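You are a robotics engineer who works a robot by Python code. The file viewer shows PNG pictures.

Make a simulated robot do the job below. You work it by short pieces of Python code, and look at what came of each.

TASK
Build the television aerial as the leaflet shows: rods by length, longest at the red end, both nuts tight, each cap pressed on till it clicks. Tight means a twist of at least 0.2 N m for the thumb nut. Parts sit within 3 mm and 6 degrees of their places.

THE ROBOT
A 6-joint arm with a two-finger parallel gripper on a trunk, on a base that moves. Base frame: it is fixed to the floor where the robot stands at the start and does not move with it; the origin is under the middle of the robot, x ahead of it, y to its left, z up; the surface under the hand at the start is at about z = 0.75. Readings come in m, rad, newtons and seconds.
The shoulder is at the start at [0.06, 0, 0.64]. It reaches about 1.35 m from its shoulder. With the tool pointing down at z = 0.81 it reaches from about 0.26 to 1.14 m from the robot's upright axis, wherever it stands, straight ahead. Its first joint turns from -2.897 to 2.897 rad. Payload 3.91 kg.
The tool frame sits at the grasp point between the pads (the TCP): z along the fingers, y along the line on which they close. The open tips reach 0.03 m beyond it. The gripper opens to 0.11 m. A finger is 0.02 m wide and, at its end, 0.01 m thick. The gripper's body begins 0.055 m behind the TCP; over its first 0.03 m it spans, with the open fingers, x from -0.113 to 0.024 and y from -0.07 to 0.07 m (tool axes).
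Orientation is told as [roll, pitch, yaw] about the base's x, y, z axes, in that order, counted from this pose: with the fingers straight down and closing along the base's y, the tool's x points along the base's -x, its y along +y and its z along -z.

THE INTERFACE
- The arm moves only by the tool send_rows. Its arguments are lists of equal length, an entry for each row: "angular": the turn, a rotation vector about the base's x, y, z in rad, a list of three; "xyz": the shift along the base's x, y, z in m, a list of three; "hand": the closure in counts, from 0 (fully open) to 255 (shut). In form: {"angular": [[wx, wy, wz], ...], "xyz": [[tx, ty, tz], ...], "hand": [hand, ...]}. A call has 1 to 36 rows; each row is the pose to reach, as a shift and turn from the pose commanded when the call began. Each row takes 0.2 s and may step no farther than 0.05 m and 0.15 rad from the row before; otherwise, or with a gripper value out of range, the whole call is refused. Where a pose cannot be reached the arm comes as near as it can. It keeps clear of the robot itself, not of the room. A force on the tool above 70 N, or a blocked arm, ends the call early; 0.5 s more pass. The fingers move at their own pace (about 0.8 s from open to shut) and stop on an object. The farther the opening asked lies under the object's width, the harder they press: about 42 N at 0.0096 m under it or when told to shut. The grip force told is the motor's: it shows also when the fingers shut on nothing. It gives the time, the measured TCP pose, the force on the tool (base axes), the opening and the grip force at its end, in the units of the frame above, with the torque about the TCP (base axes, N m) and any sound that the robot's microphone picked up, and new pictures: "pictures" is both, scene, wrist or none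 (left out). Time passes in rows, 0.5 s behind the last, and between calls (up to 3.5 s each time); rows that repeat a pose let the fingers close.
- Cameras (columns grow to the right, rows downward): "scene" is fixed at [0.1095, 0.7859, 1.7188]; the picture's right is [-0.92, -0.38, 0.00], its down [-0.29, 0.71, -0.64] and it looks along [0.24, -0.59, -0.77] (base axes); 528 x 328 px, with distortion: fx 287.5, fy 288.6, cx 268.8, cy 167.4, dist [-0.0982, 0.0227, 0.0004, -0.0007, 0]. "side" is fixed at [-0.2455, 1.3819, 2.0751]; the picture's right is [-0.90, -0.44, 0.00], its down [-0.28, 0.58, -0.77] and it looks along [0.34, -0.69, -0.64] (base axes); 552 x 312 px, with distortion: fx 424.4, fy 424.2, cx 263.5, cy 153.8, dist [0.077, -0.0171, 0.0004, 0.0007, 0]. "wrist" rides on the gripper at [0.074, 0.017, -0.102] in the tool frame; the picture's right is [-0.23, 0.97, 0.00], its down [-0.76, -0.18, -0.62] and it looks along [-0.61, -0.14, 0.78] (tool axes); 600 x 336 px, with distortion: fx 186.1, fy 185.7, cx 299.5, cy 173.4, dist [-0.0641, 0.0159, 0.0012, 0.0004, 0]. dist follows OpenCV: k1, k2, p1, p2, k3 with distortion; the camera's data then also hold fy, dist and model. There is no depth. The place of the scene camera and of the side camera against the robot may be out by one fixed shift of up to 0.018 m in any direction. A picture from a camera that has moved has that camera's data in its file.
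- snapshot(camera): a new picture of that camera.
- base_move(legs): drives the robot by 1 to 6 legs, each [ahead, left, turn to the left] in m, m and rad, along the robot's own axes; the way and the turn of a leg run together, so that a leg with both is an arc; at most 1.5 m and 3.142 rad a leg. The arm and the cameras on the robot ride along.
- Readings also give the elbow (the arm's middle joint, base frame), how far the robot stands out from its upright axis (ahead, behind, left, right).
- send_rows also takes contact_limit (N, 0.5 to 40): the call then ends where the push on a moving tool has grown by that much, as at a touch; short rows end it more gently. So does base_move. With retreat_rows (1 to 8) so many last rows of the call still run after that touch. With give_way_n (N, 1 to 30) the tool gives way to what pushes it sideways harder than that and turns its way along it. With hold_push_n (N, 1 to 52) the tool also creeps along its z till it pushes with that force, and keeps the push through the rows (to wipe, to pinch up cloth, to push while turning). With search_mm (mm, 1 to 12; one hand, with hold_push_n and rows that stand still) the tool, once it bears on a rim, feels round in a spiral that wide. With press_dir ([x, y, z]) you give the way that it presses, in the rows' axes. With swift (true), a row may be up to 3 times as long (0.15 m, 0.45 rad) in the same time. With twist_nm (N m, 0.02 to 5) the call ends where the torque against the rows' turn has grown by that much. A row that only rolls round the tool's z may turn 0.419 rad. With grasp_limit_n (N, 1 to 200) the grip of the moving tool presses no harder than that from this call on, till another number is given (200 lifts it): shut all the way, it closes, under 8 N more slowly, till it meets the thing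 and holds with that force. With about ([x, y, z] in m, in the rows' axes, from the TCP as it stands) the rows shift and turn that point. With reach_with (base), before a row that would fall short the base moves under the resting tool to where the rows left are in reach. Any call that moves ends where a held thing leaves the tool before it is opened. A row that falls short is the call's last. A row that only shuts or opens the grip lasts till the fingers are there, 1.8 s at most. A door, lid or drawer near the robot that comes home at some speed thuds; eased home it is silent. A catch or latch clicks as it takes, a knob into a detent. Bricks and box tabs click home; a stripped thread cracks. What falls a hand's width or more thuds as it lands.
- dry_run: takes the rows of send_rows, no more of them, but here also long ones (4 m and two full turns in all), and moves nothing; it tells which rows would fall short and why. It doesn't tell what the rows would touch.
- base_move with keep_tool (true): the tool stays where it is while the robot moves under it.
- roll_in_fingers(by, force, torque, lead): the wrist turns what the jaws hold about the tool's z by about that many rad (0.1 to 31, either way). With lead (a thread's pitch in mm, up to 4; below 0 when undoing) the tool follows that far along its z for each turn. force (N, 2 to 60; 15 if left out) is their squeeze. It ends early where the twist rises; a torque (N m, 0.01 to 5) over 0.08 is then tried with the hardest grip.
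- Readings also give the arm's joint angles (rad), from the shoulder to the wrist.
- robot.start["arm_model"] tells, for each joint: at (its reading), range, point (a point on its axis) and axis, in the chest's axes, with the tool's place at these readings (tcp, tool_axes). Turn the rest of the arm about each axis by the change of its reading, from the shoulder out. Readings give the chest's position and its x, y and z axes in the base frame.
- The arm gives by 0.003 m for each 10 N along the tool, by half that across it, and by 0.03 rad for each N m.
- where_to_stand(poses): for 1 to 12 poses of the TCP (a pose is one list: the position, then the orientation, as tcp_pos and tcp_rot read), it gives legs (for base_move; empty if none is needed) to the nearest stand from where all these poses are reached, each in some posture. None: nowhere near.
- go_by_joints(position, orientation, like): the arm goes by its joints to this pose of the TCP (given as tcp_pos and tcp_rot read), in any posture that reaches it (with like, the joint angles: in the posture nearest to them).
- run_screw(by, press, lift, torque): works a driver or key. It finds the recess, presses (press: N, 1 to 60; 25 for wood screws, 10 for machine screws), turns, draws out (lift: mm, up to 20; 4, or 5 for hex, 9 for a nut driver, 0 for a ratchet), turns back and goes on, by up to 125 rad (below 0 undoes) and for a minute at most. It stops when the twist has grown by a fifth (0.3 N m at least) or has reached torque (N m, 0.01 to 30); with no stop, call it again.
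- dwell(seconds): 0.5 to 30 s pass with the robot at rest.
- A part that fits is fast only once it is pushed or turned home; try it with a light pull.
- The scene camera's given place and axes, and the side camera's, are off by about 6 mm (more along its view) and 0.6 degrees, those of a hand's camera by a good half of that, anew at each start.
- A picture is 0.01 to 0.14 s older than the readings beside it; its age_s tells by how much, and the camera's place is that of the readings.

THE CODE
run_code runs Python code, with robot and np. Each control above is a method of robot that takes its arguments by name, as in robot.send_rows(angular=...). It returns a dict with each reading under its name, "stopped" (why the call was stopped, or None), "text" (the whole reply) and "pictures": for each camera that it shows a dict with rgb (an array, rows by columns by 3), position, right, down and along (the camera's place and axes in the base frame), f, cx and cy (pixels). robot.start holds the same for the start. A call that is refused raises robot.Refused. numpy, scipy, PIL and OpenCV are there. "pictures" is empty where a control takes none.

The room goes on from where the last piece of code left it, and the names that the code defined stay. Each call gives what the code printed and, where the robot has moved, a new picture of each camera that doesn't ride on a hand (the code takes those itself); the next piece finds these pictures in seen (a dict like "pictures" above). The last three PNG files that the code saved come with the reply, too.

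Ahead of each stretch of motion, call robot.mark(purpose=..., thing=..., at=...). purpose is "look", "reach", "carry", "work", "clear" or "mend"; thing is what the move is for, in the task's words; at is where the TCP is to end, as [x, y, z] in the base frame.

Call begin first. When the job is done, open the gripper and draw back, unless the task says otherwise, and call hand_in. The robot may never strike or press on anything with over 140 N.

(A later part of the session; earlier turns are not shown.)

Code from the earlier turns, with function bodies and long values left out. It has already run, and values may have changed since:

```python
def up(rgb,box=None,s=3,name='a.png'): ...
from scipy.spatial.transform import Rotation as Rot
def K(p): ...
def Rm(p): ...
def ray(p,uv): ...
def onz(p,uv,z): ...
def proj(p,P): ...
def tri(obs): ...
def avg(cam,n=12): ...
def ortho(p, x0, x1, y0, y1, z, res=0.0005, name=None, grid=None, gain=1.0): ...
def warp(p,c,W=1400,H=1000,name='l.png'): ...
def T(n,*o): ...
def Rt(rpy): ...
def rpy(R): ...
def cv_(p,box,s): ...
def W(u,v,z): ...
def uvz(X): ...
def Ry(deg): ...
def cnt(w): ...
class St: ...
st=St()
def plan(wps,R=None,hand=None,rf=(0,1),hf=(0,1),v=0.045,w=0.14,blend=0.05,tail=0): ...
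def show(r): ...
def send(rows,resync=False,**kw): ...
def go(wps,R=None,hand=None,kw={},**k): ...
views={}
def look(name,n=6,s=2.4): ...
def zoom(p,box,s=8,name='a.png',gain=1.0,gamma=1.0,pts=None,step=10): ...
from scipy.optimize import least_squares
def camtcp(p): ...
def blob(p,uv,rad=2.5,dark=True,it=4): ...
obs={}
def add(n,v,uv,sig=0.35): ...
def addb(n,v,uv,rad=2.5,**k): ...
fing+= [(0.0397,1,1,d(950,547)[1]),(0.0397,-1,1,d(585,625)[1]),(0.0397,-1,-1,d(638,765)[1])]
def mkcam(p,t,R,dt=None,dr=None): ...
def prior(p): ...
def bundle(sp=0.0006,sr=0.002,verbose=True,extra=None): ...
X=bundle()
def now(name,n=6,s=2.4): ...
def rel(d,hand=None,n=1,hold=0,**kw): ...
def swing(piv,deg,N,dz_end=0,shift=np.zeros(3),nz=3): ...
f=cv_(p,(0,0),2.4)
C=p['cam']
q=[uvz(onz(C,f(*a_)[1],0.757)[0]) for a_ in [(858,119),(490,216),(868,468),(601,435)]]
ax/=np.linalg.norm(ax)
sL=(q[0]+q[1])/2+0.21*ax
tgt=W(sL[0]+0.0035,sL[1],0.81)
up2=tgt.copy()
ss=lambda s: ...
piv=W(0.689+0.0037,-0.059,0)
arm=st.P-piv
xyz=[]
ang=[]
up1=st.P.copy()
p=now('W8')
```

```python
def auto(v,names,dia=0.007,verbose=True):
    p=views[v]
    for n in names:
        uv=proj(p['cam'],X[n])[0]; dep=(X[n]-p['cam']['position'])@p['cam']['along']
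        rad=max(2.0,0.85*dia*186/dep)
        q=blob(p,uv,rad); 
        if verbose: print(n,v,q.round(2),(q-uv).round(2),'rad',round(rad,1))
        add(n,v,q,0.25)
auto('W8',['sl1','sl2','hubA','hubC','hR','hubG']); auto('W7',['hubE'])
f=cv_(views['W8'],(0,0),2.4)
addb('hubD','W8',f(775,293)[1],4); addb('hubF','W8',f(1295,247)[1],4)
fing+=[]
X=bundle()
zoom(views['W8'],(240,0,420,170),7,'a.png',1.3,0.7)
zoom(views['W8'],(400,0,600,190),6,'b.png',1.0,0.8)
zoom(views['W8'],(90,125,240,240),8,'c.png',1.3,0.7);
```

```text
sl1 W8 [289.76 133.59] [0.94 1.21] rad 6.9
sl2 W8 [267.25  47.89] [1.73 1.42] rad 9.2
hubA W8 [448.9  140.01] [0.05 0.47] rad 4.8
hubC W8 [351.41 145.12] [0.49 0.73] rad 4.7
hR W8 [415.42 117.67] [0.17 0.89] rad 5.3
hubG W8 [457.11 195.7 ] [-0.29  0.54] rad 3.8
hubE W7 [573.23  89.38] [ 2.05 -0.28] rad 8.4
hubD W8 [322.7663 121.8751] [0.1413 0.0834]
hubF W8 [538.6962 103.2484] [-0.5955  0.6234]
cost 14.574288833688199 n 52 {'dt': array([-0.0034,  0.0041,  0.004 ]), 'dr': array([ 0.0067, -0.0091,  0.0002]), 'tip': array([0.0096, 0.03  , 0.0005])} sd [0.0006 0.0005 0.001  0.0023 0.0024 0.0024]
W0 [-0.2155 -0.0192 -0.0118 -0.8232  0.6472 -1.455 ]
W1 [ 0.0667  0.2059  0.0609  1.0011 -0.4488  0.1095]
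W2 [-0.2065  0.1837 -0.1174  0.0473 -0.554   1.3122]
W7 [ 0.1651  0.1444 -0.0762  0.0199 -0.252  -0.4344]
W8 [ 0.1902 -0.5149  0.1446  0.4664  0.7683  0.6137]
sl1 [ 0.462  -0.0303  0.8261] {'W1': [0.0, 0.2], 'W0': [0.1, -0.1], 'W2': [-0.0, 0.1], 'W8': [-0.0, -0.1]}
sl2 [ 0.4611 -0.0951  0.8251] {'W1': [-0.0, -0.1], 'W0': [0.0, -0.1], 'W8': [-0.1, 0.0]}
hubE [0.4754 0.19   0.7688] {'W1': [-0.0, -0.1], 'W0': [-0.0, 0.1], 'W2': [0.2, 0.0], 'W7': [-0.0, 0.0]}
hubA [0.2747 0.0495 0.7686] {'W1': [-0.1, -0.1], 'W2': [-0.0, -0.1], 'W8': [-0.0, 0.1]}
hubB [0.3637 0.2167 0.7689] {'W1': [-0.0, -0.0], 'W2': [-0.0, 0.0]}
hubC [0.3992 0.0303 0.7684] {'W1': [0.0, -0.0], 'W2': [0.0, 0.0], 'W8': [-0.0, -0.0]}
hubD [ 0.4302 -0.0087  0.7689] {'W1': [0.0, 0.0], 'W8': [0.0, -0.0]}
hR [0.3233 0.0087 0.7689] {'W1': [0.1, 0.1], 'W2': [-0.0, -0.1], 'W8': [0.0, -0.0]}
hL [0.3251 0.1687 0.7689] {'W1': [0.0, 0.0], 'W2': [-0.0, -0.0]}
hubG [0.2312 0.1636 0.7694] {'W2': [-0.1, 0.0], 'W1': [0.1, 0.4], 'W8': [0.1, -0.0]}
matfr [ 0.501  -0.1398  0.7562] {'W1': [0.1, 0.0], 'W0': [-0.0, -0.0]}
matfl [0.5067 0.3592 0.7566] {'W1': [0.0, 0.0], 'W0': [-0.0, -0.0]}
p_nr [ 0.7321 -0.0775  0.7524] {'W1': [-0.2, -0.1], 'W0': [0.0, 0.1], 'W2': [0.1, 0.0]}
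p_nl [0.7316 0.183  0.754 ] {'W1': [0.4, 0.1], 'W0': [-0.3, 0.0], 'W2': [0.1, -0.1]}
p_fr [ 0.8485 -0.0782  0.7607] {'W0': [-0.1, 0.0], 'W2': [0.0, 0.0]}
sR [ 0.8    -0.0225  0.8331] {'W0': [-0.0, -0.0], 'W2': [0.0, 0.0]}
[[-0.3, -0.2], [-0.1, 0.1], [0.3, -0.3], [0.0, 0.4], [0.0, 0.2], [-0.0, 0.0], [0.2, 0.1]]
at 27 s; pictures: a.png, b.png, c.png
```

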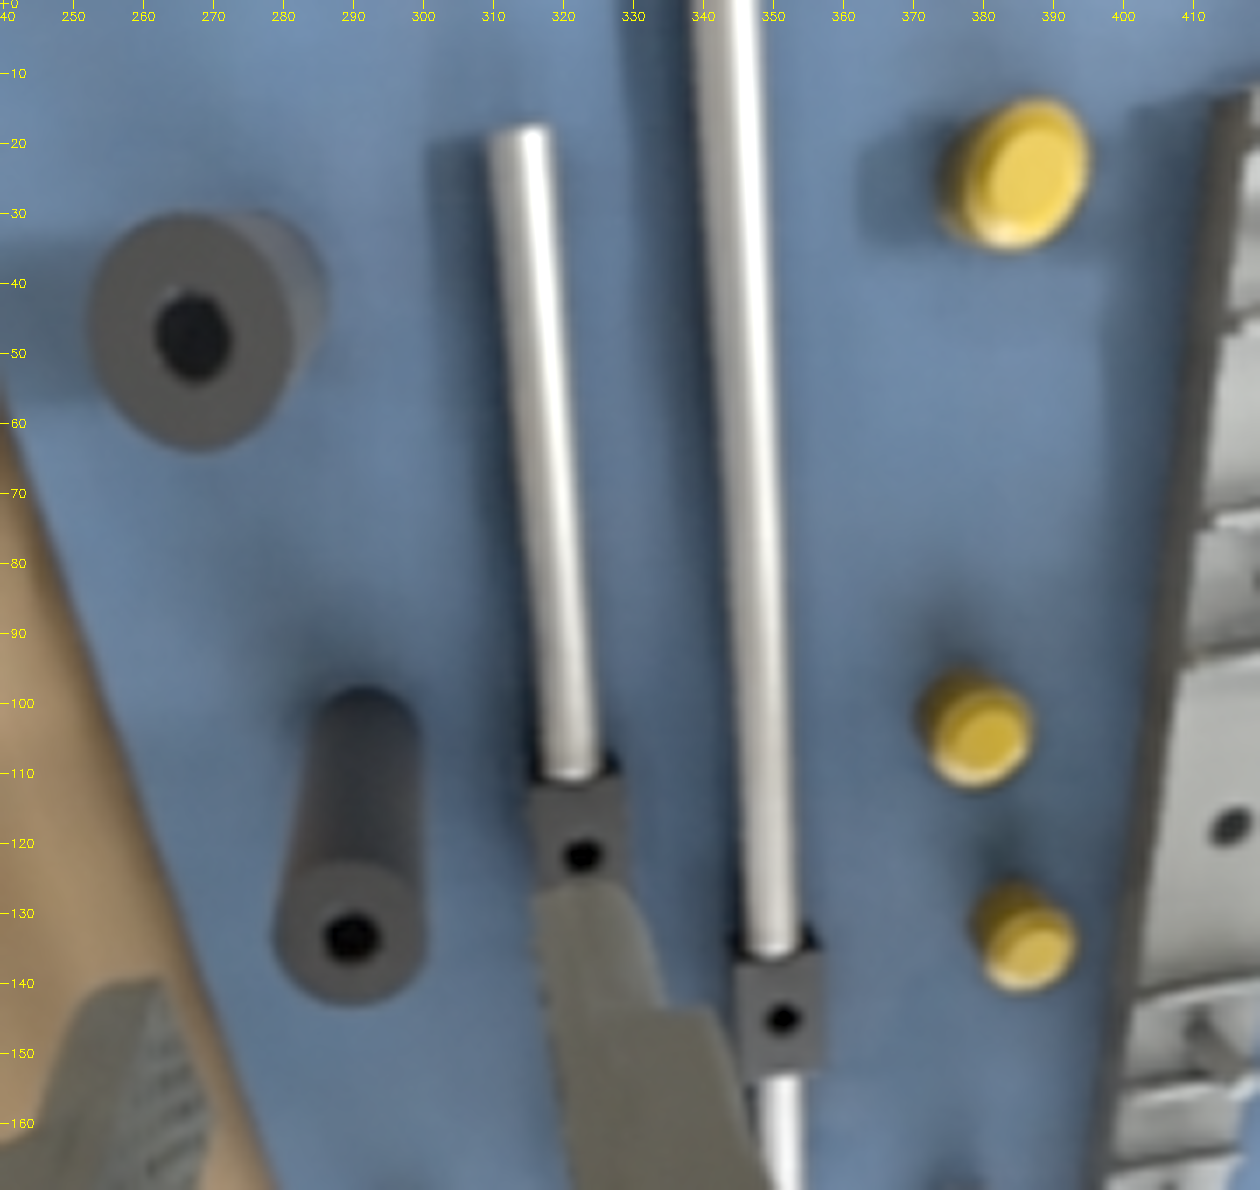

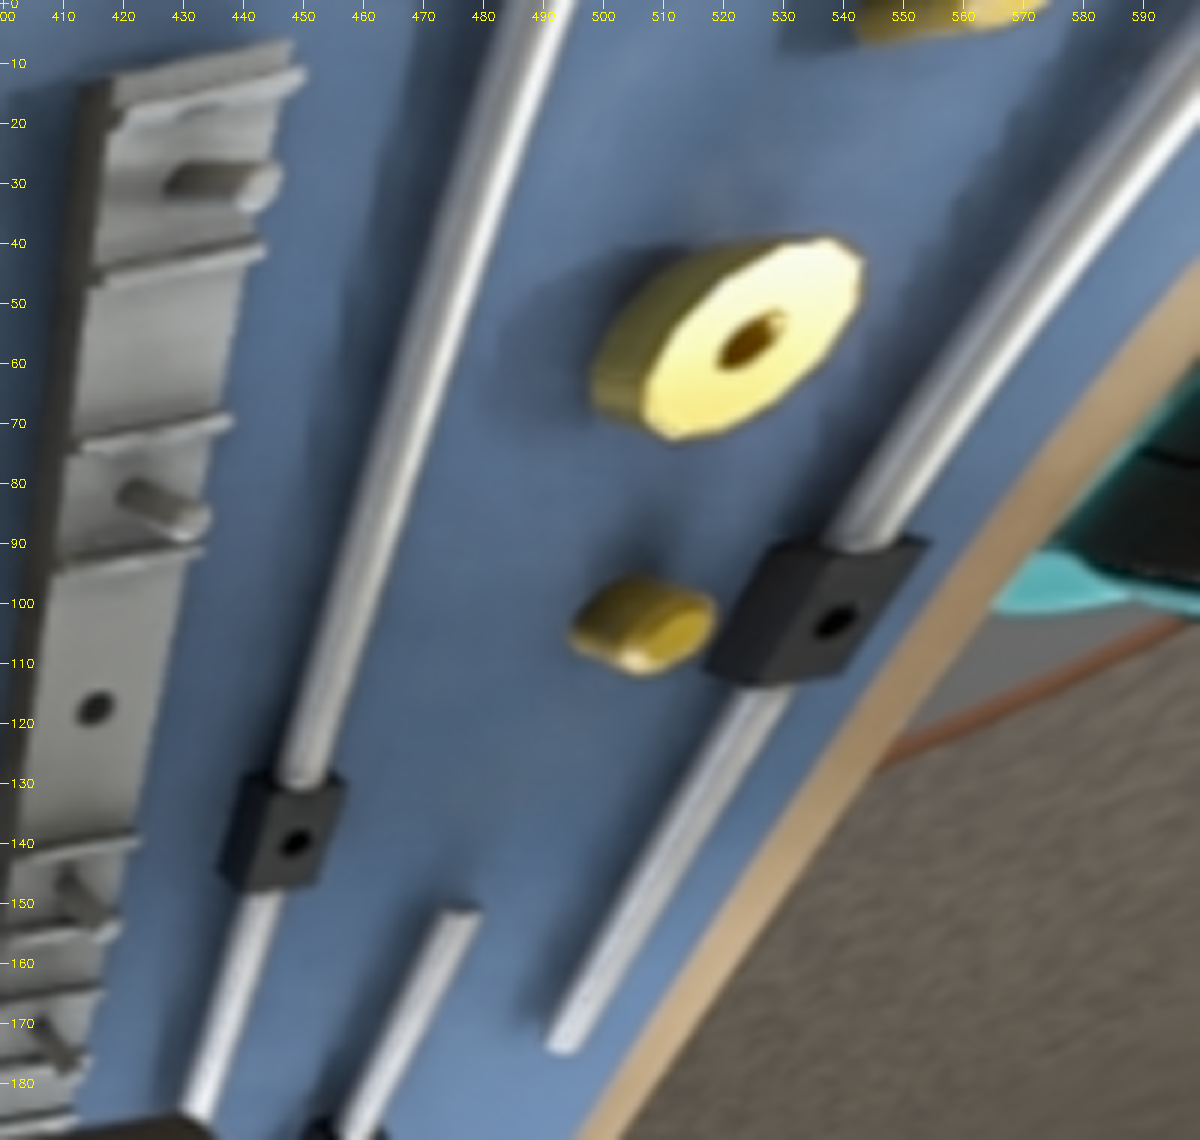

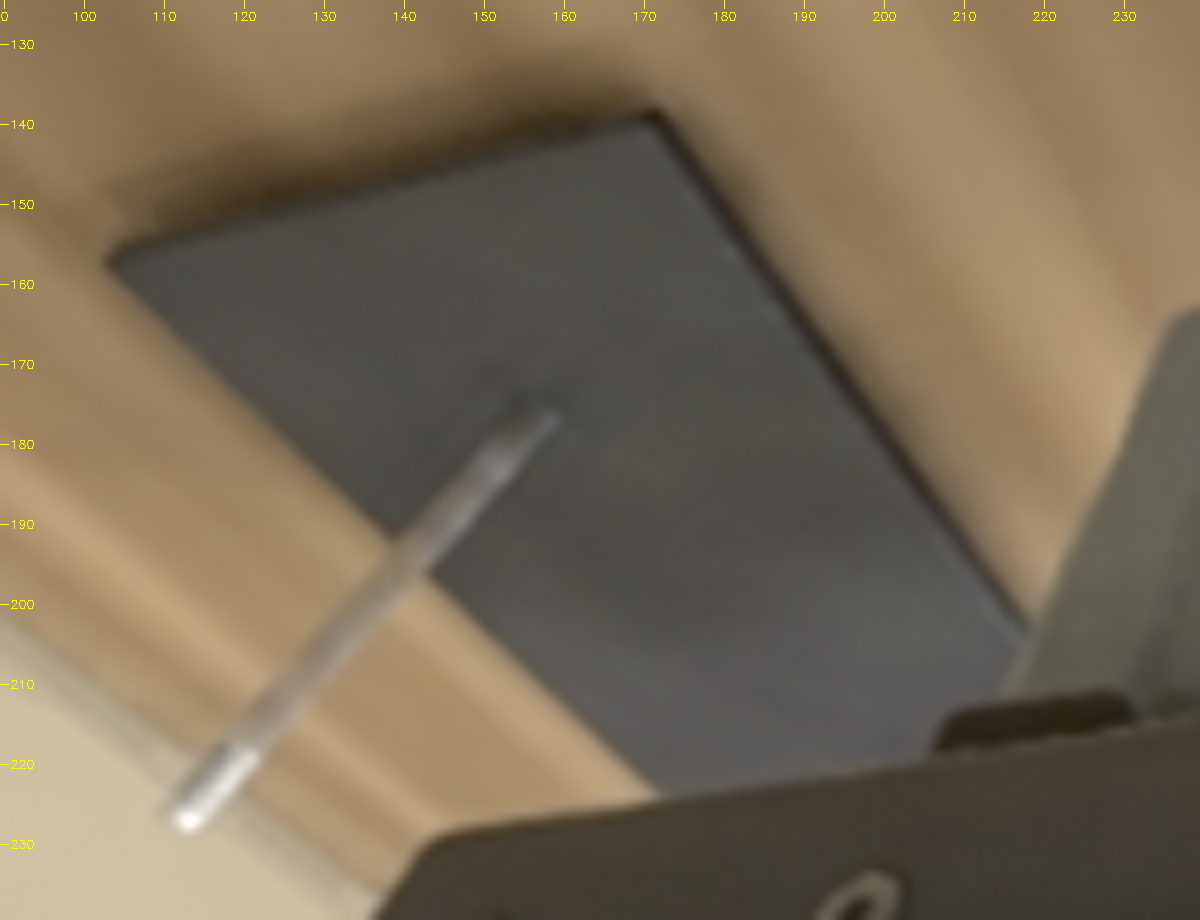

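```python
C=views['W8']['cam']; a=cv_(C,(240,0),7); b=cv_(C,(400,0),6); c=cv_(C,(90,125),8)
def Z(o,z): return uvz(onz(o[0],o[1],z)[0])
def height(o,uv):  # z where the ray passes nearest the vertical through uv
    d_=uvz(ray(o[0],o[1])[0]); p_=uvz(o[0]['position']); t=((np.array(uv[:2])-p_[:2])@d_[:2])/(d_[:2]@d_[:2]); return p_+t*d_
print('plate',Z(c(651,124),0.756),Z(c(108,268),0.756),Z(c(1020,645),0.756),Z(c(660,797),0.756),'stud base',Z(c(535,420),0.756))
print('stud top',height(c(186,818),[0.690,0.025]))
print('sleeve',Z(a(88,325),.8255),Z(a(293,335),.8255),Z(a(155,335),.8255),Z(a(232,340),.8255))
print('hubC',[Z(a(*q),.7688) for q in [(735,962),(823,951),(826,1073),(737,1082)]])
print('boom',[Z(b(*q),.7688) for q in [(112,78),(292,42),(55,585),(188,560),(22,850),(140,822)]])
for bs,tp in [((180,182),(260,186)),((131,492),(192,522)),((68,888),(98,912))]:
    B=Z(b(*bs),.7688); print('pin',B,height(b(*tp),B))
print('nut',[Z(b(*q),.7685) for q in [(750,341),(830,238),(672,438),(863,275),(642,405)]])
for z in (0.770,0.774): print('caps',[Z(a(*q),z) for q in [(1026,172),(982,735),(1028,947)]],Z(b(673,630),z))
print('hubF',Z(b(835,622),.7688))
a1=cv_(views['W1']['cam'],(285,0),6.5)
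for n,o1,o2 in [('cap1',a1(160,471),a(1026,172)),('cap2',a1(371,490),a(982,735)),('cap3',a1(496,462),a(1028,947)),('pin7',a1(209,345),b(260,186)),('pin6',a1(352,350),b(192,522))]:
    P_,r_=tri([o1,o2]); print(n,uvz(P_),r_)
```

```text
plate [ 0.6299 -0.0241  0.756 ] [ 0.7493 -0.0228  0.756 ] [0.6321 0.1081 0.756 ] [0.75   0.1402 0.756 ] stud base [0.6948 0.0273 0.756 ]
stud top [0.6898 0.0253 0.8499]
sleeve [ 0.4704 -0.0985  0.8255] [ 0.4517 -0.0932  0.8255] [ 0.4645 -0.0962  0.8255] [ 0.4574 -0.0941  0.8255]
hubC [array([0.4068, 0.0166, 0.7688]), array([0.3916, 0.0178, 0.7688]), array([0.3918, 0.0436, 0.7688]), array([0.4083, 0.042 , 0.7688])]
boom [array([ 0.3348, -0.091 ,  0.7688]), array([ 0.3101, -0.09  ,  0.7688]), array([ 0.3343, -0.0175,  0.7688]), array([ 0.3106, -0.0173,  0.7688]), array([0.334 , 0.0385, 0.7688]), array([0.3099, 0.0369, 0.7688])]
pin [ 0.3227 -0.0762  0.7688] [ 0.3228 -0.076   0.7882]
pin [ 0.323  -0.0314  0.7688] [ 0.3231 -0.0312  0.7878]
pin [0.3228 0.0505 0.7688] [0.3218 0.0497 0.7799]
nut [array([ 0.2254, -0.035 ,  0.7685]), array([ 0.2215, -0.0476,  0.7685]), array([ 0.2306, -0.0218,  0.7685]), array([ 0.2135, -0.041 ,  0.7685]), array([ 0.2382, -0.0285,  0.7685])]
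caps [array([ 0.3623, -0.0882,  0.77  ]), array([ 0.3658, -0.0159,  0.77  ]), array([0.3564, 0.0239, 0.77  ])] [0.2152 0.0144 0.77  ]
caps [array([ 0.3638, -0.0885,  0.774 ]), array([ 0.3673, -0.0176,  0.774 ]), array([0.358 , 0.0215, 0.774 ])] [0.2196 0.0121 0.774 ]
hubF [0.1839 0.0201 0.7688]
cap1 [ 0.3614 -0.088   0.7676] [array([-0.03, -0.  ]), array([-0. ,  0.1])]
cap2 [ 0.3653 -0.0152  0.7685] [array([-0.03, -0.01]), array([-0.02,  0.06])]
cap3 [0.3552 0.0265 0.7666] [array([-0.15, -0.11]), array([-0.13,  0.33])]
pin7 [ 0.3218 -0.0757  0.7866] [array([-0.02, -0.  ]), array([-0.01,  0.06])]
pin6 [ 0.322  -0.0308  0.7861] [array([0.09, 0.03]), array([ 0.06, -0.22])]
at 27 s; pictures: none, as the robot has not moved
```

```python
st.P=st.P+W(-0.0035,0.0011,-0.0004)
def to(target,view):   # commanded position that brings the real TCP to target, judged from the view just taken
    p=views[view]; return st.P+(np.array(target)-p['pose'][0])
tg=X['sl1'].copy(); tg[2]=0.815
r=go([to(tg,'W8')],v=0.03)
r=rel([0,0,0],255,1,1)
p=now('W9')
robot.mark(purpose='carry',thing='first spacer sleeve onto the left stud',at=W(0.689,0.185,0.815).tolist())
up1=st.P.copy(); up1[2]=0.935
r=go([up1,W(0.689,0.185,0.94),W(0.689,0.185,0.92)],blend=0.05)
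p=now('W10')
zoom(p,(240,60,360,190),9,'a.png',1.3,0.7,pts=proj(p['cam'],[W(0.689,0.185,0.756),W(0.689,0.185,0.85)]));
```

```text
t 27.9 stop None | uvz [ 0.4611 -0.0292  0.8163] rpy [0.0, 0.0, 1.326] | read-cmd mm [-0.6  1.1  1.4] | F [0.7, 0.4, 0.1] T [0.0, -0.02, -0.05] w 0.0399 g 0.0
   >> joints allow a turn about the tool's z of: [4.712, -1.222]
t 28.9 stop None | uvz [ 0.4608 -0.0296  0.8158] rpy [0.002, -0.002, 1.326] | read-cmd mm [-1.   0.7  0.9] | F [0.2, -0.5, -0.1] T [-0.01, -0.01, 0.02] w 0.0182 g 42.1
   >> mean force: [0.13, 0.27, -0.05]
   >> joints allow a turn about the tool's z of: [4.712, -1.222]
W9 settled uvz [ 0.4612 -0.0304  0.8133] rpy [ 0.001  -0.0019  1.3266] -cmd mm [-0.5 -0.1 -1.7] rot mrad [2.1 0.5 0.1]
t 31.9 stop None | uvz [0.6912 0.1844 0.9204] rpy [0.002, 0.0, 1.326] | read-cmd mm [ 2.2 -0.6  0.4] | F [1.0, -0.5, -1.0] T [0.0, 0.0, 0.01] w 0.0182 g 42.2
   >> joints allow a turn about the tool's z of: [4.363, -1.571]
W10 settled uvz [0.6919 0.1849 0.9201] rpy [-0.0006  0.0004  1.3262] -cmd mm [ 2.9 -0.1  0.1] rot mrad [-0.6 -0.5 -0.3]
at 32 s; pictures: scene, side, w.png, a.png
```

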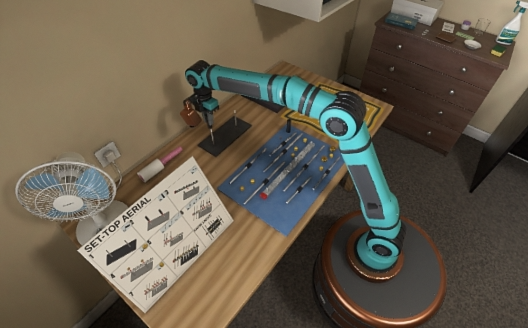

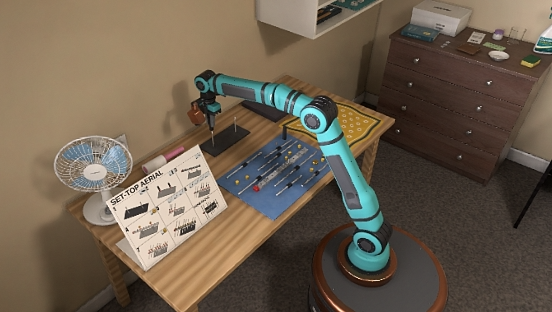

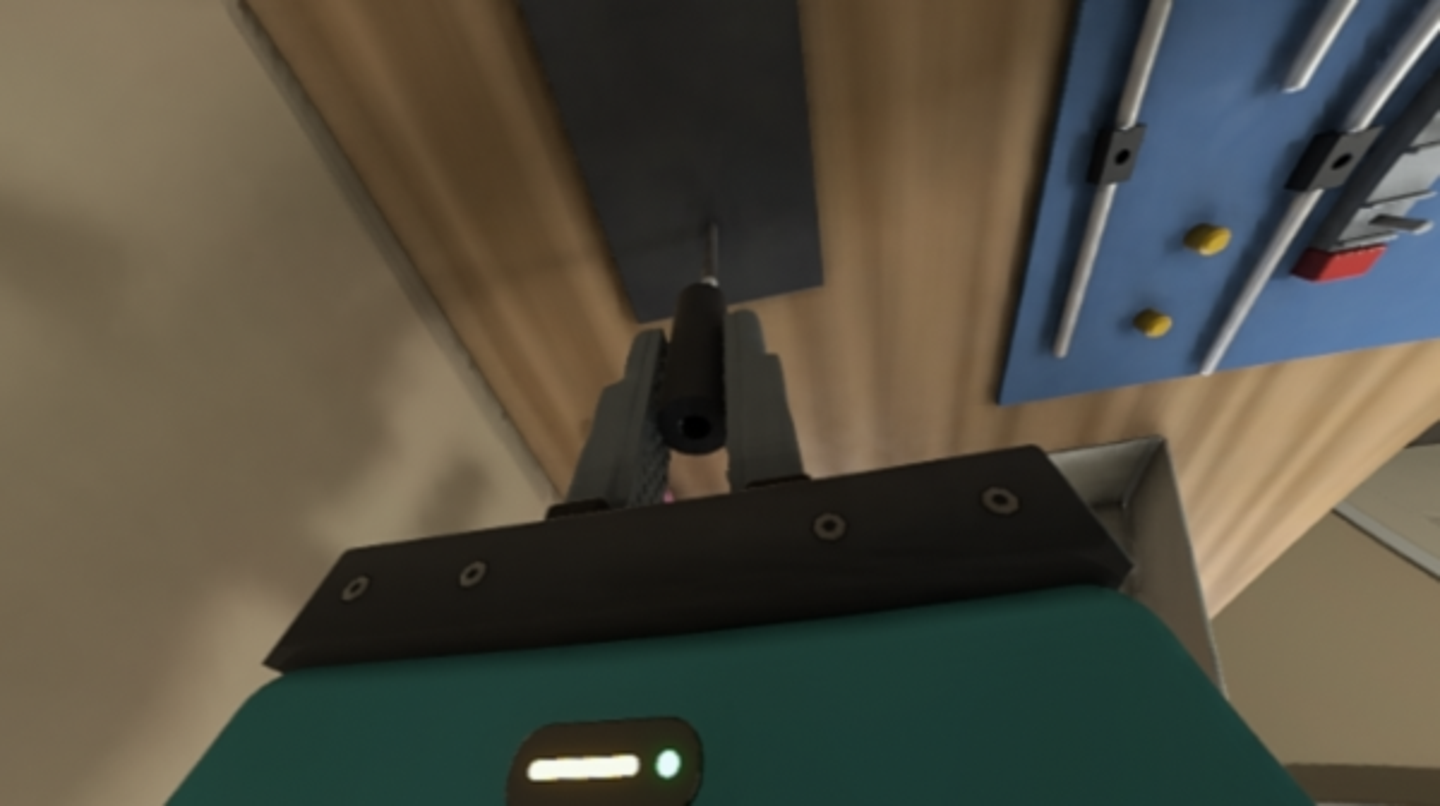

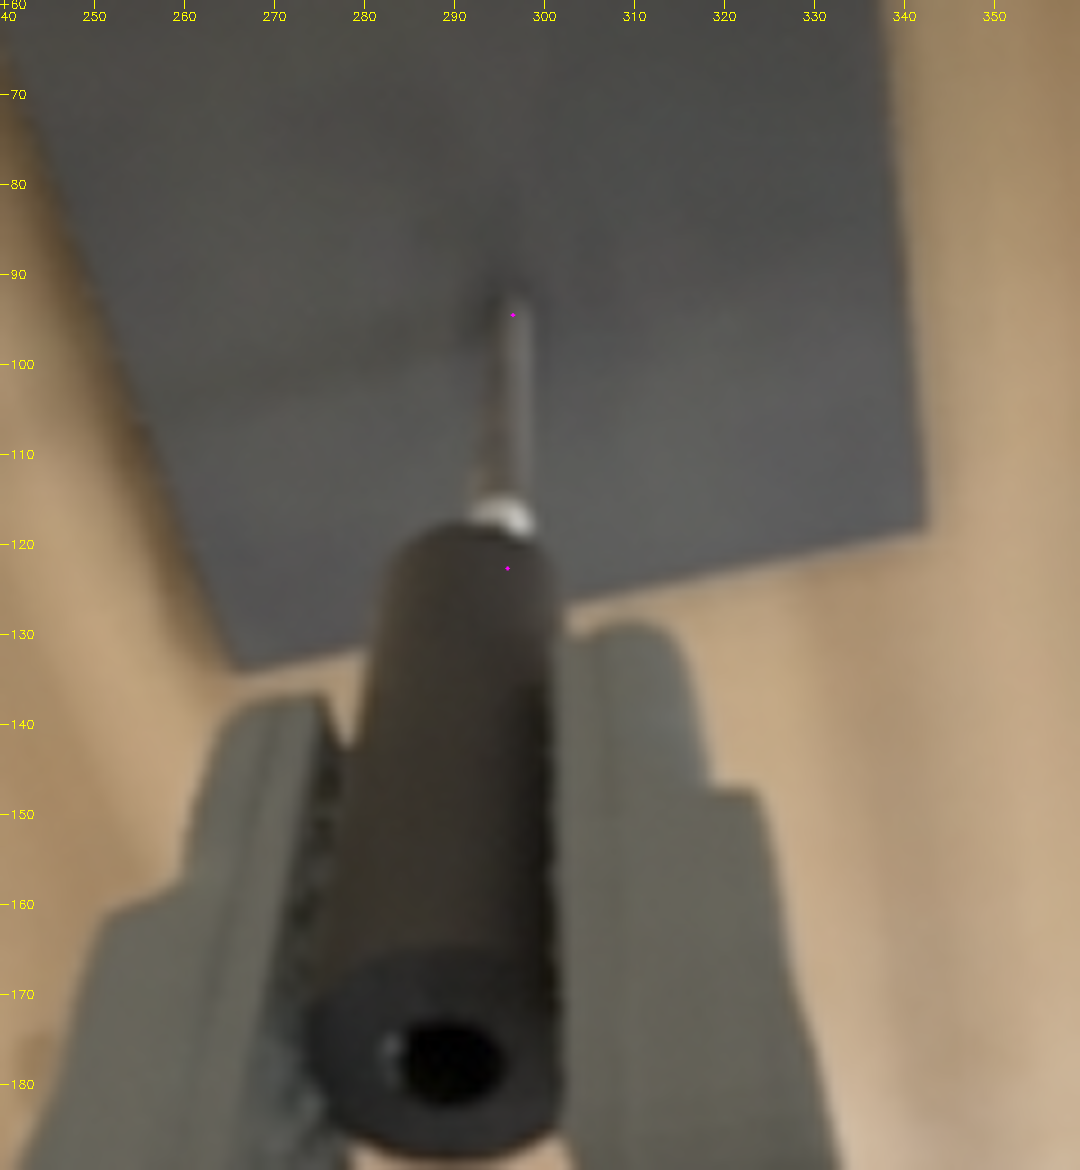

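```python
for P_,R_,r_ in st.log: print(r_['time_s'],uvz(P_),np.round((uvz(r_['tcp_pos'])-uvz(P_))*1e3,1),r_['robot x, y, heading'],r_['chest position'],r_['joint angles'])
auto('W10',['hubE','hubB']); X=bundle(verbose=False)
def circ(c,r,n=24): 
    t=np.linspace(0,2*np.pi,n,endpoint=False); return np.array(c)+r*np.c_[np.cos(t),np.sin(t),0*t]
p=views['W10']; C=p['cam']; t,R=p['pose']; print(uvz(t))
CT=mkcam(p,np.zeros(3),np.eye(3))
a=cv_(CT,(240,60),9)
print('top hole in tool',onz(CT,a(447,1062)[1],-0.0115))
a=cv_(C,(240,60),9)
print('plate',Z(a(931,530),.756),Z(a(236,676),.756),Z(a(879,0),.756))
pts=np.r_[proj(CT,circ([0,0,0.0585],0.0092)),proj(CT,circ([0,0,-0.0115],0.0092)),proj(CT,circ([0,0,-0.0115],0.0035,10)),proj(C,circ(W(0.689,0.185,0.756),0.003,8)),proj(C,circ(W(0.689,0.185,0.835),0.003,8))]
zoom(p,(260,80,330,195),10,'a.png',1.6,0.6,pts=pts);
```

```text
6.1 [ 0.7   -0.035  0.985] [-1.4  0.2  0.2] [-0.1921, 0.0978, -0.001] [-0.1299, 0.0993, 0.64] [0.36, 0.461, 0.0, 1.112, 0.0, 1.567, -1.691]
8.5 [ 0.793 -0.028  0.81 ] [-3.2  0.1  0.7] [-0.1921, 0.0978, -0.001] [-0.1294, 0.0991, 0.6399] [0.34, 0.651, 0.0, 1.119, 0.0, 1.37, -1.67]
9.4 [ 0.795 -0.029  0.81 ] [-4.3  0.7  0.4] [-0.1922, 0.0978, -0.001] [-0.1296, 0.0993, 0.6399] [0.342, 0.653, 0.0, 1.114, 0.0, 1.372, -1.672]
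11.0 [ 0.795 -0.029  0.828] [-2.7  0.6 -4.4] [-0.1921, 0.0978, -0.001] [-0.128, 0.0987, 0.6388] [0.34, 0.649, 0.0, 1.094, -0.005, 1.391, -1.67]
13.9 [ 0.7126 -0.0122  0.81  ] [-3.4 -1.4  1. ] [-0.1922, 0.0977, -0.001] [-0.1302, 0.0977, 0.6384] [0.337, 0.496, 0.0, 1.375, 0.016, 1.262, -1.267]
14.9 [ 0.7126 -0.0122  0.807 ] [-2.9 -0.1  0.2] [-0.192, 0.0978, -0.001] [-0.1299, 0.0981, 0.6384] [0.332, 0.501, 0.0, 1.375, 0.0, 1.262, -1.258]
17.6 [0.7757 0.1337 0.81  ] [-2.6  1.   1.6] [-0.1921, 0.0978, -0.001] [-0.1303, 0.0983, 0.6387] [0.168, 0.613, 0.0, 1.182, 0.0, 1.342, -1.094]
18.6 [0.7757 0.1337 0.81  ] [-3.2  2.   0.1] [-0.1921, 0.0978, -0.001] [-0.1305, 0.0984, 0.6387] [0.168, 0.613, 0.0, 1.183, 0.0, 1.342, -1.093]
22.8 [0.6927 0.1828 0.808 ] [-4.6  2.9  1.8] [-0.1921, 0.0979, 0.001] [-0.1291, 0.0994, 0.6395] [0.101, 0.473, 0.0, 1.414, -0.005, 1.251, -1.436]
23.5 [0.6927 0.1828 0.806 ] [-2.6  0.2  0.1] [-0.1921, 0.0977, -0.001] [-0.1292, 0.1001, 0.6377] [0.103, 0.475, 0.0, 1.419, -0.002, 1.241, -1.438]
26.7 [ 0.463 -0.031  0.875] [-2.8  1.4 -0.7] [-0.1921, 0.0978, -0.001] [-0.1312, 0.0987, 0.6398] [0.398, 0.07, 0.0, 1.854, 0.0, 1.215, -1.728]
27.9 [ 0.4617 -0.0303  0.8149] [-0.6  1.1  1.4] [-0.1921, 0.0978, -0.001] [-0.1311, 0.0987, 0.6398] [0.396, 0.105, 0.0, 1.927, 0.0, 1.108, -1.726]
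28.9 [ 0.4617 -0.0303  0.8149] [-1.   0.7  0.9] [-0.1921, 0.0978, -0.001] [-0.1311, 0.0987, 0.6398] [0.398, 0.105, 0.0, 1.927, 0.002, 1.108, -1.728]
31.9 [0.689 0.185 0.92 ] [ 2.2 -0.6  0.4] [-0.1921, 0.0978, -0.001] [-0.1282, 0.0987, 0.64] [0.103, 0.449, 0.0, 1.25, 0.0, 1.44, -1.433]
hubE W10 [467.24  64.88] [-0.34 -0.25] rad 5.2
hubB W10 [558.62  66.77] [-0.26 -0.32] rad 5.1
cost 14.810863025109771 n 56 {'dt': array([-0.0034,  0.0041,  0.004 ]), 'dr': array([ 0.0068, -0.0089, -0.0001]), 'tip': array([0.0096, 0.03  , 0.0005])} sd [0.0006 0.0005 0.001  0.0023 0.0023 0.0022]
[0.6918 0.185  0.9202]
top hole in tool [[ 0.0009 -0.0003 -0.0115]]
plate [0.6298 0.2335 0.756 ] [0.7493 0.2334 0.756 ] [0.6301 0.1548 0.756 ]
at 32 s; pictures: a.png
```

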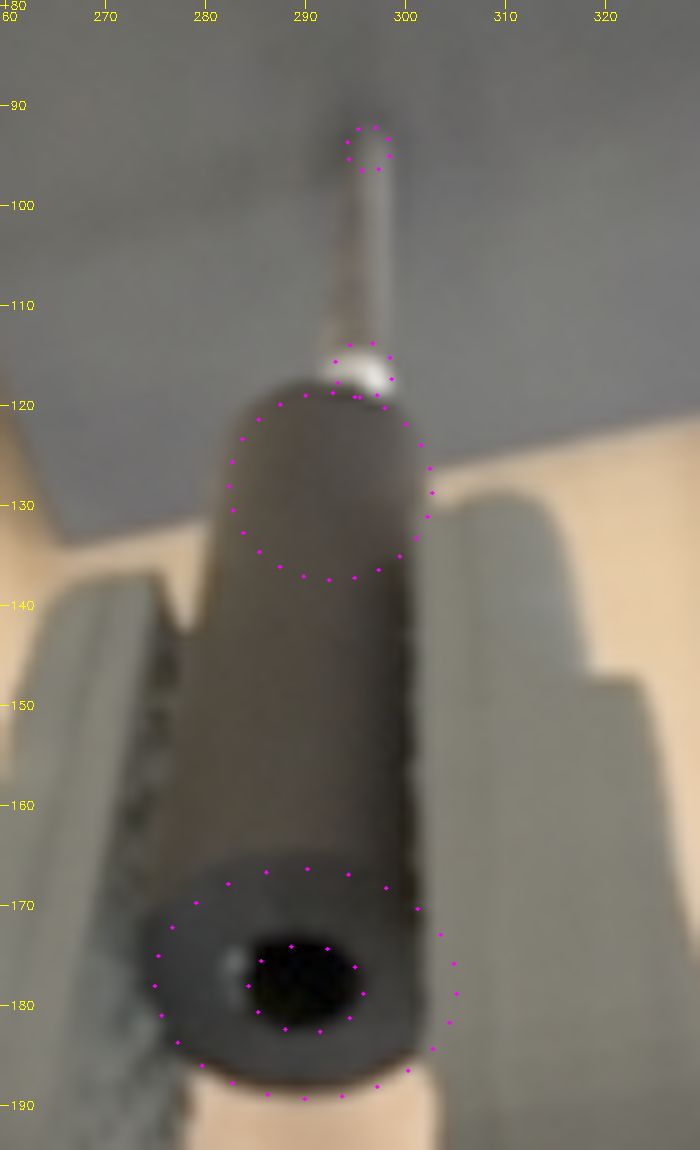

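```python
def descend(dxy,dz,first=0.003,step=0.005,limit=4,**kw):
    dxy=np.array(dxy,float).copy(); dxy[2]=0
    n=max(1,int(np.ceil((dz-first)/step)))
    zs=[first/2,first]+[first+(dz-first)*(i+1)/n for i in range(n)]
    xyz=[(dxy-[0,0,z]).tolist() for z in zs]
    return send(dict(angular=[[0,0,0]]*len(xyz),xyz=xyz,hand=[st.hand]*len(xyz)),contact_limit=limit,**kw)
r=descend(W(-0.0028,0.001,0),0.109)
p=now('W11')
```

```text
t 33.6 stop stopped in row 6: the force on the tool changed by as much as was asked; the commanded pose now lies on the row's line, as far along as the tool got | uvz [0.6874 0.1846 0.9087] rpy [0.0, 0.0, 1.326] | read-cmd mm [ 1.2 -1.4 97.7] | F [1.9, -0.8, -0.7] T [-0.05, -0.06, -0.02] w 0.0182 g 41.9
   >> joints allow a turn about the tool's z of: [4.363, -1.571]
   >> stopped in row 6: the force on the tool changed by as much as was asked; the commanded pose now lies on the row's line, as far along as the tool got
W11 settled uvz [0.6876 0.1843 0.9094] rpy [-0.0011  0.      1.3265] -cmd mm [ 0.2 -0.3  0.7] rot mrad [-0.3 -1.1  0.5]
at 34 s; pictures: scene, side, w.png
```

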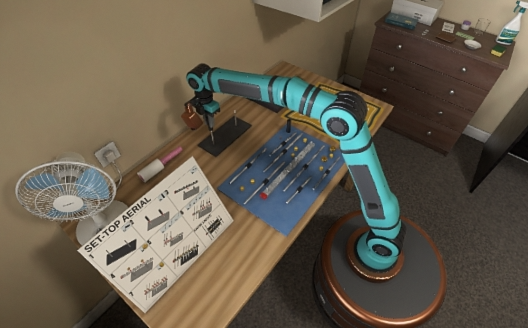

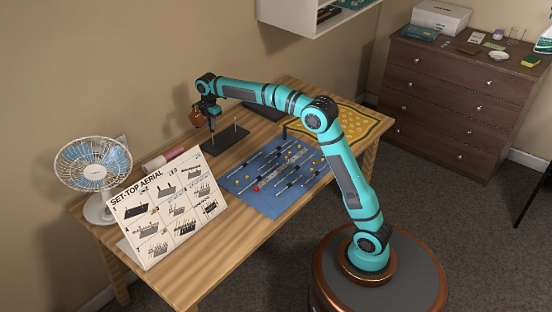

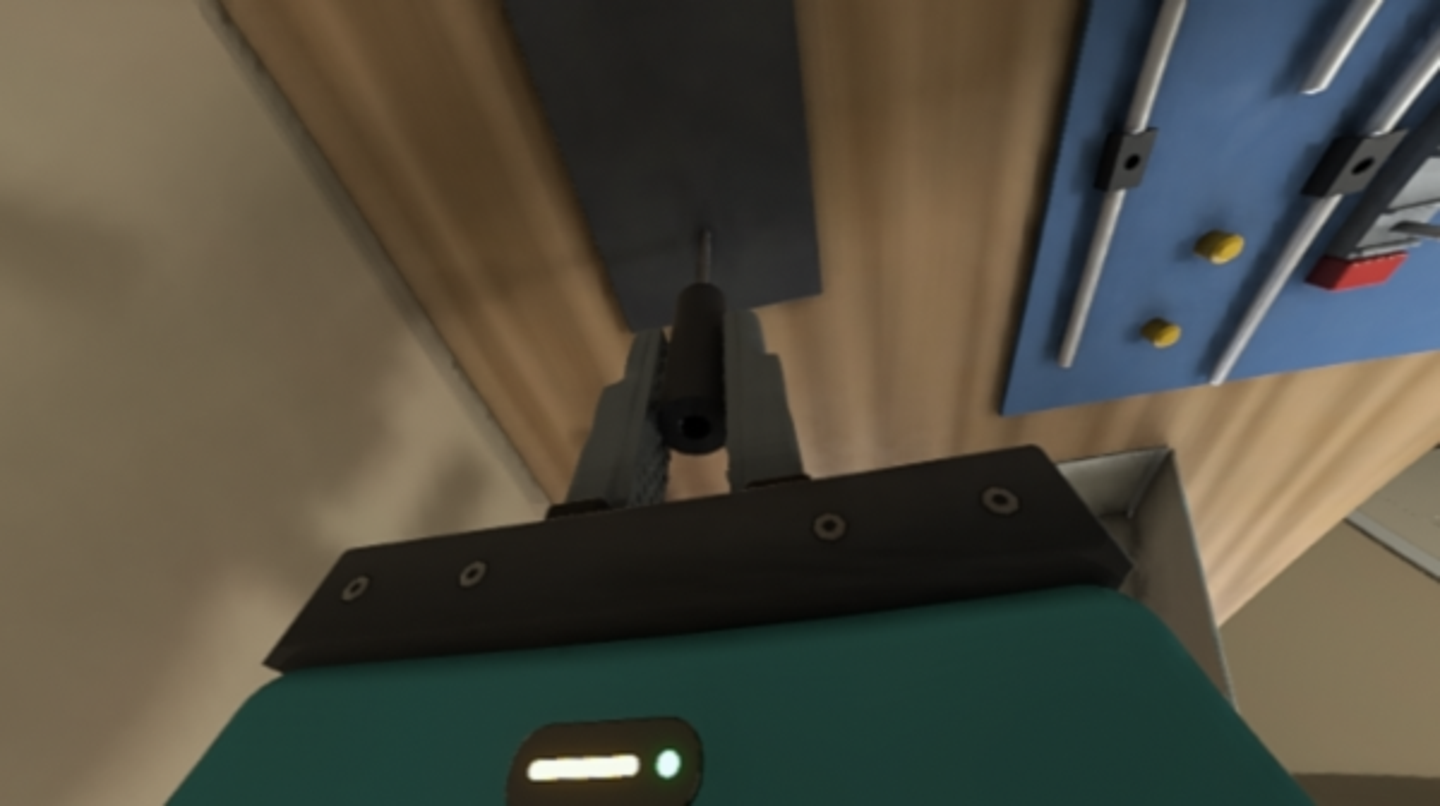

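```python
def localize(v,names,dia=0.007):
    # refine this view's pose alone against the known landmarks
    p=views[v]; auto(v,names,dia,verbose=False); t0,R0_=camtcp(p)
    def res(z):
        c_=mkcam(p,t0+z[:3],Rot.from_rotvec(z[3:]).as_matrix()@R0_)
        return np.r_[z[:3]/0.0006,z[3:]/0.0012,((proj(c_,[X[n] for n in names])-[obs[n][v][0] for n in names])/0.25).ravel()]
    s=least_squares(res,np.zeros(6),x_scale=0.001); z=s.x
    p['pose']=(t0+z[:3],Rot.from_rotvec(z[3:]).as_matrix()@R0_); p['cam']=mkcam(p,*p['pose'])
    print('loc',v,uvz(p['pose'][0]),np.round(z*1e3,1),'res',np.round(s.fun[6:]*0.25,1))
localize('W11',['hubE','hubB'])
dxy=W(0.6890,0.186,0)-views['W11']['pose'][0]; print(uvz(dxy))
r=descend(dxy,0.099,first=0.001,limit=5)
p=now('W12')
```

```text
loc W11 [0.6881 0.1849 0.9091] [ 0.7  0.5 -0.3  0.2 -0.7 -0.5] res [-0.1  0.1 -0.  -0. ]
[ 0.0009  0.0011 -0.9091]
t 35.5 stop stopped in row 7: the force on the tool changed by as much as was asked; the commanded pose now lies on the row's line, as far along as the tool got | uvz [0.6875 0.1867 0.8986] rpy [-0.004, 0.008, 1.327] | read-cmd mm [-0.8  1.  88.9] | F [1.1, -2.8, 0.0] T [-0.09, 0.0, 0.02] w 0.0182 g 42.1
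   >> joints allow a turn about the tool's z of: [4.363, -1.571]
   >> stopped in row 7: the force on the tool changed by as much as was asked; the commanded pose now lies on the row's line, as far along as the tool got
W12 settled uvz [0.6881 0.185  0.8988] rpy [-0.0041  0.0053  1.326 ] -cmd mm [ 0.6 -1.7  0.2] rot mrad [ 2.6 -0.7 -1. ]
at 35 s; pictures: scene, side, w.png
```

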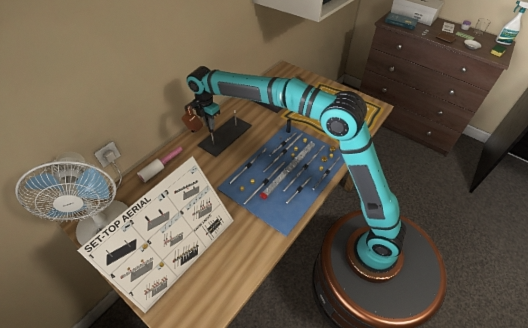

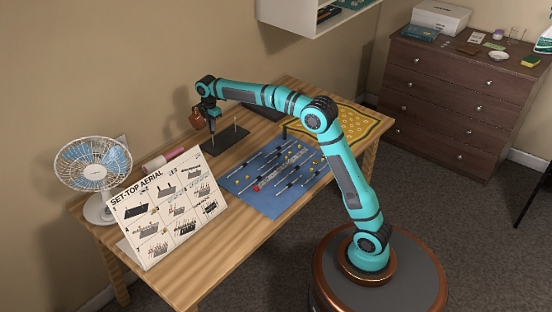

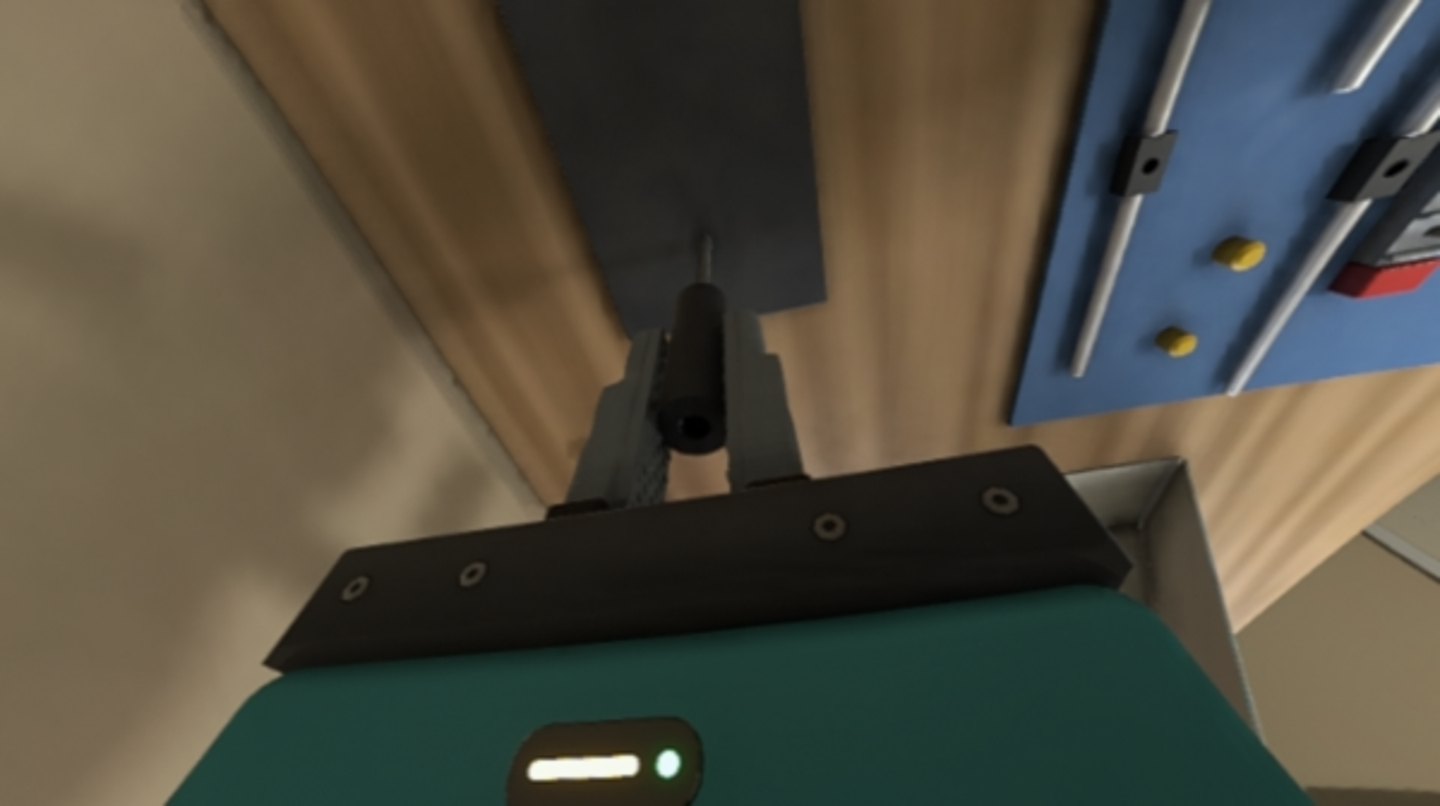

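```python
r=descend(W(0.0006,-0.001,0),0.089,first=0.002,limit=10)
p=now('W13')
```

```text
t 40.3 stop stopped in row 20: the force on the tool changed by as much as was asked; the commanded pose now lies on the row's line, as far along as the tool got | uvz [0.6893 0.1857 0.8166] rpy [0.002, 0.0, 1.328] | read-cmd mm [1.2 0.  7. ] | F [-0.5, -2.5, 3.1] T [-0.04, 0.06, -0.02] w 0.0182 g 42.0
   >> joints allow a turn about the tool's z of: [4.363, -1.571]
   >> stopped in row 20: the force on the tool changed by as much as was asked; the commanded pose now lies on the row's line, as far along as the tool got
W13 settled uvz [0.689  0.1846 0.8172] rpy [0.0014 0.0006 1.3254] -cmd mm [-0.3 -1.1  0.6] rot mrad [-0.7 -0.5 -2.6]
at 40 s; pictures: scene, side, w.png
```

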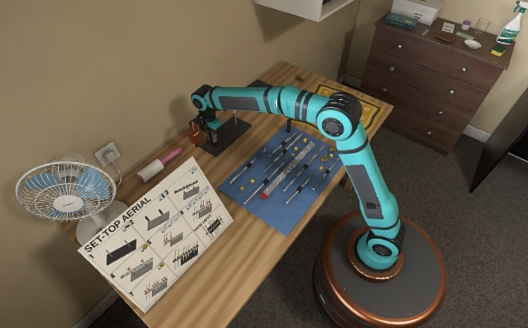

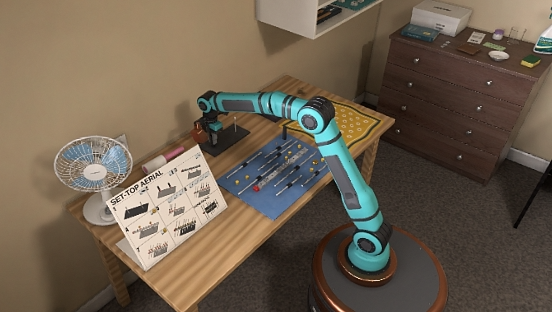

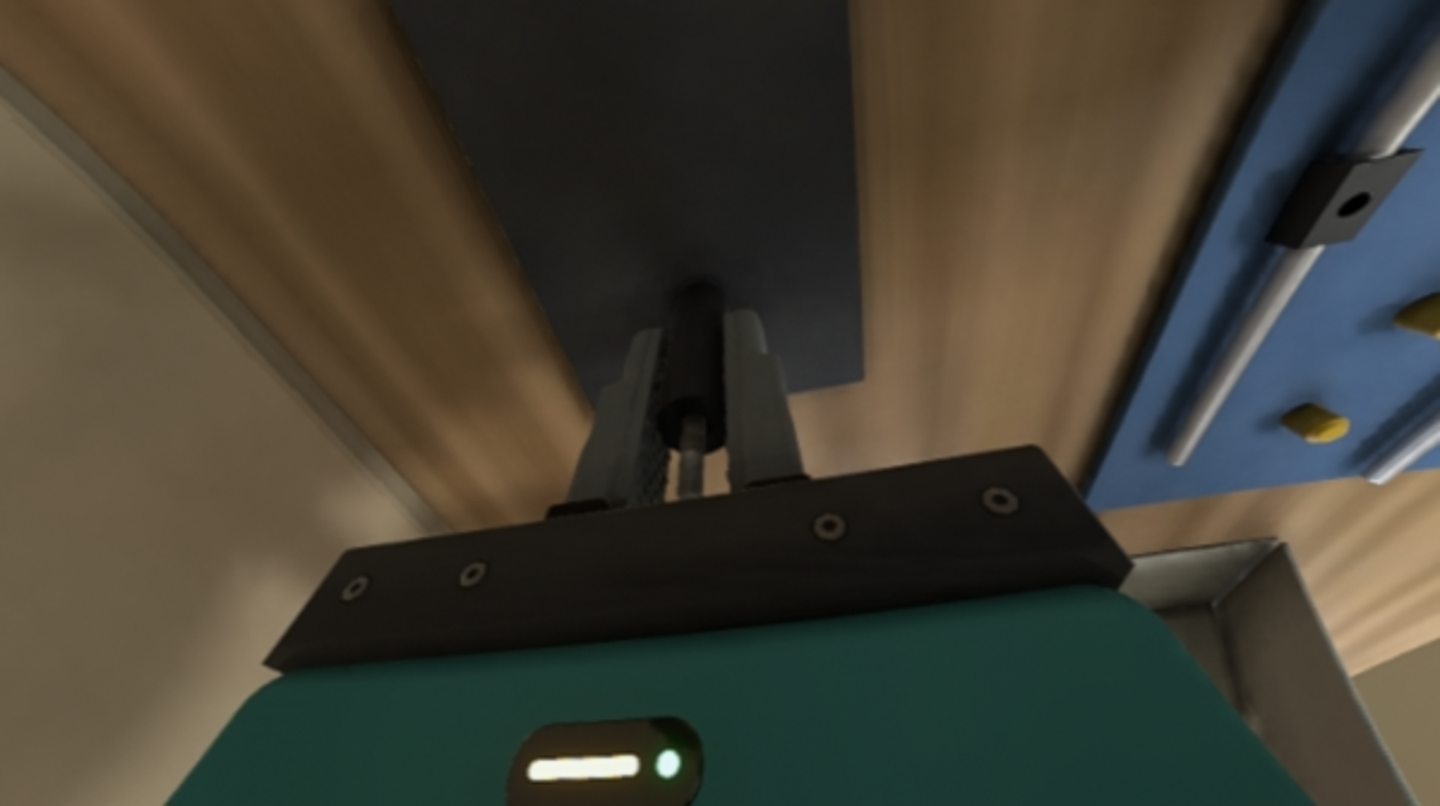

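```python
robot.mark(purpose='clear',thing='first spacer sleeve',at=(st.P+[0,0,0.1]).tolist())
r=rel([0,0,-0.001],cnt(0.04),1,0)
robot.mark(purpose='reach',thing='second spacer sleeve',at=W(0.4611,-0.0951,0.815).tolist())
up1=st.P.copy(); up1[2]=0.935
r=go([up1,W(0.4611,-0.0951,0.93),W(0.4611,-0.0951,0.875)],Ry(76),blend=0.045)
p=now('W14')
auto('W14',['sl2','hubD','hR','hubA','hubC'])
```

```text
t 41.0 stop None | uvz [0.6878 0.1848 0.8143] rpy [0.004, 0.0, 1.328] | read-cmd mm [-1.4 -0.9 -1.3] | F [-0.5, -0.1, -0.2] T [-0.02, -0.01, -0.02] w 0.0403 g 0.0
   >> joints allow a turn about the tool's z of: [4.363, -1.571]
t 44.4 stop None | uvz [ 0.4628 -0.0957  0.8755] rpy [0.002, 0.0, 1.328] | read-cmd mm [ 1.7 -0.6  0.5] | F [-1.0, 0.4, 1.0] T [0.01, -0.01, -0.01] w 0.0403 g 0.0
   >> joints allow a turn about the tool's z of: [4.712, -1.047]
W14 settled uvz [ 0.4617 -0.0964  0.8762] rpy [ 0.0016 -0.0009  1.3252] -cmd mm [ 0.6 -1.3  1.2] rot mrad [ 1.3  1.4 -1.2]
sl2 W14 [293.73 133.19] [ 0.38 -0.11] rad 6.8
hubD W14 [328.75 174.1 ] [-2.2   8.38] rad 4.3
hR W14 [409.55 161.6 ] [ 0.75 -0.07] rad 4.4
hubA W14 [438.47 177.27] [ 0.82 -0.05] rad 4.1
hubC W14 [353.36 190.61] [-1.24  8.41] rad 4.0
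at 44 s; pictures: scene, side, w.png
```

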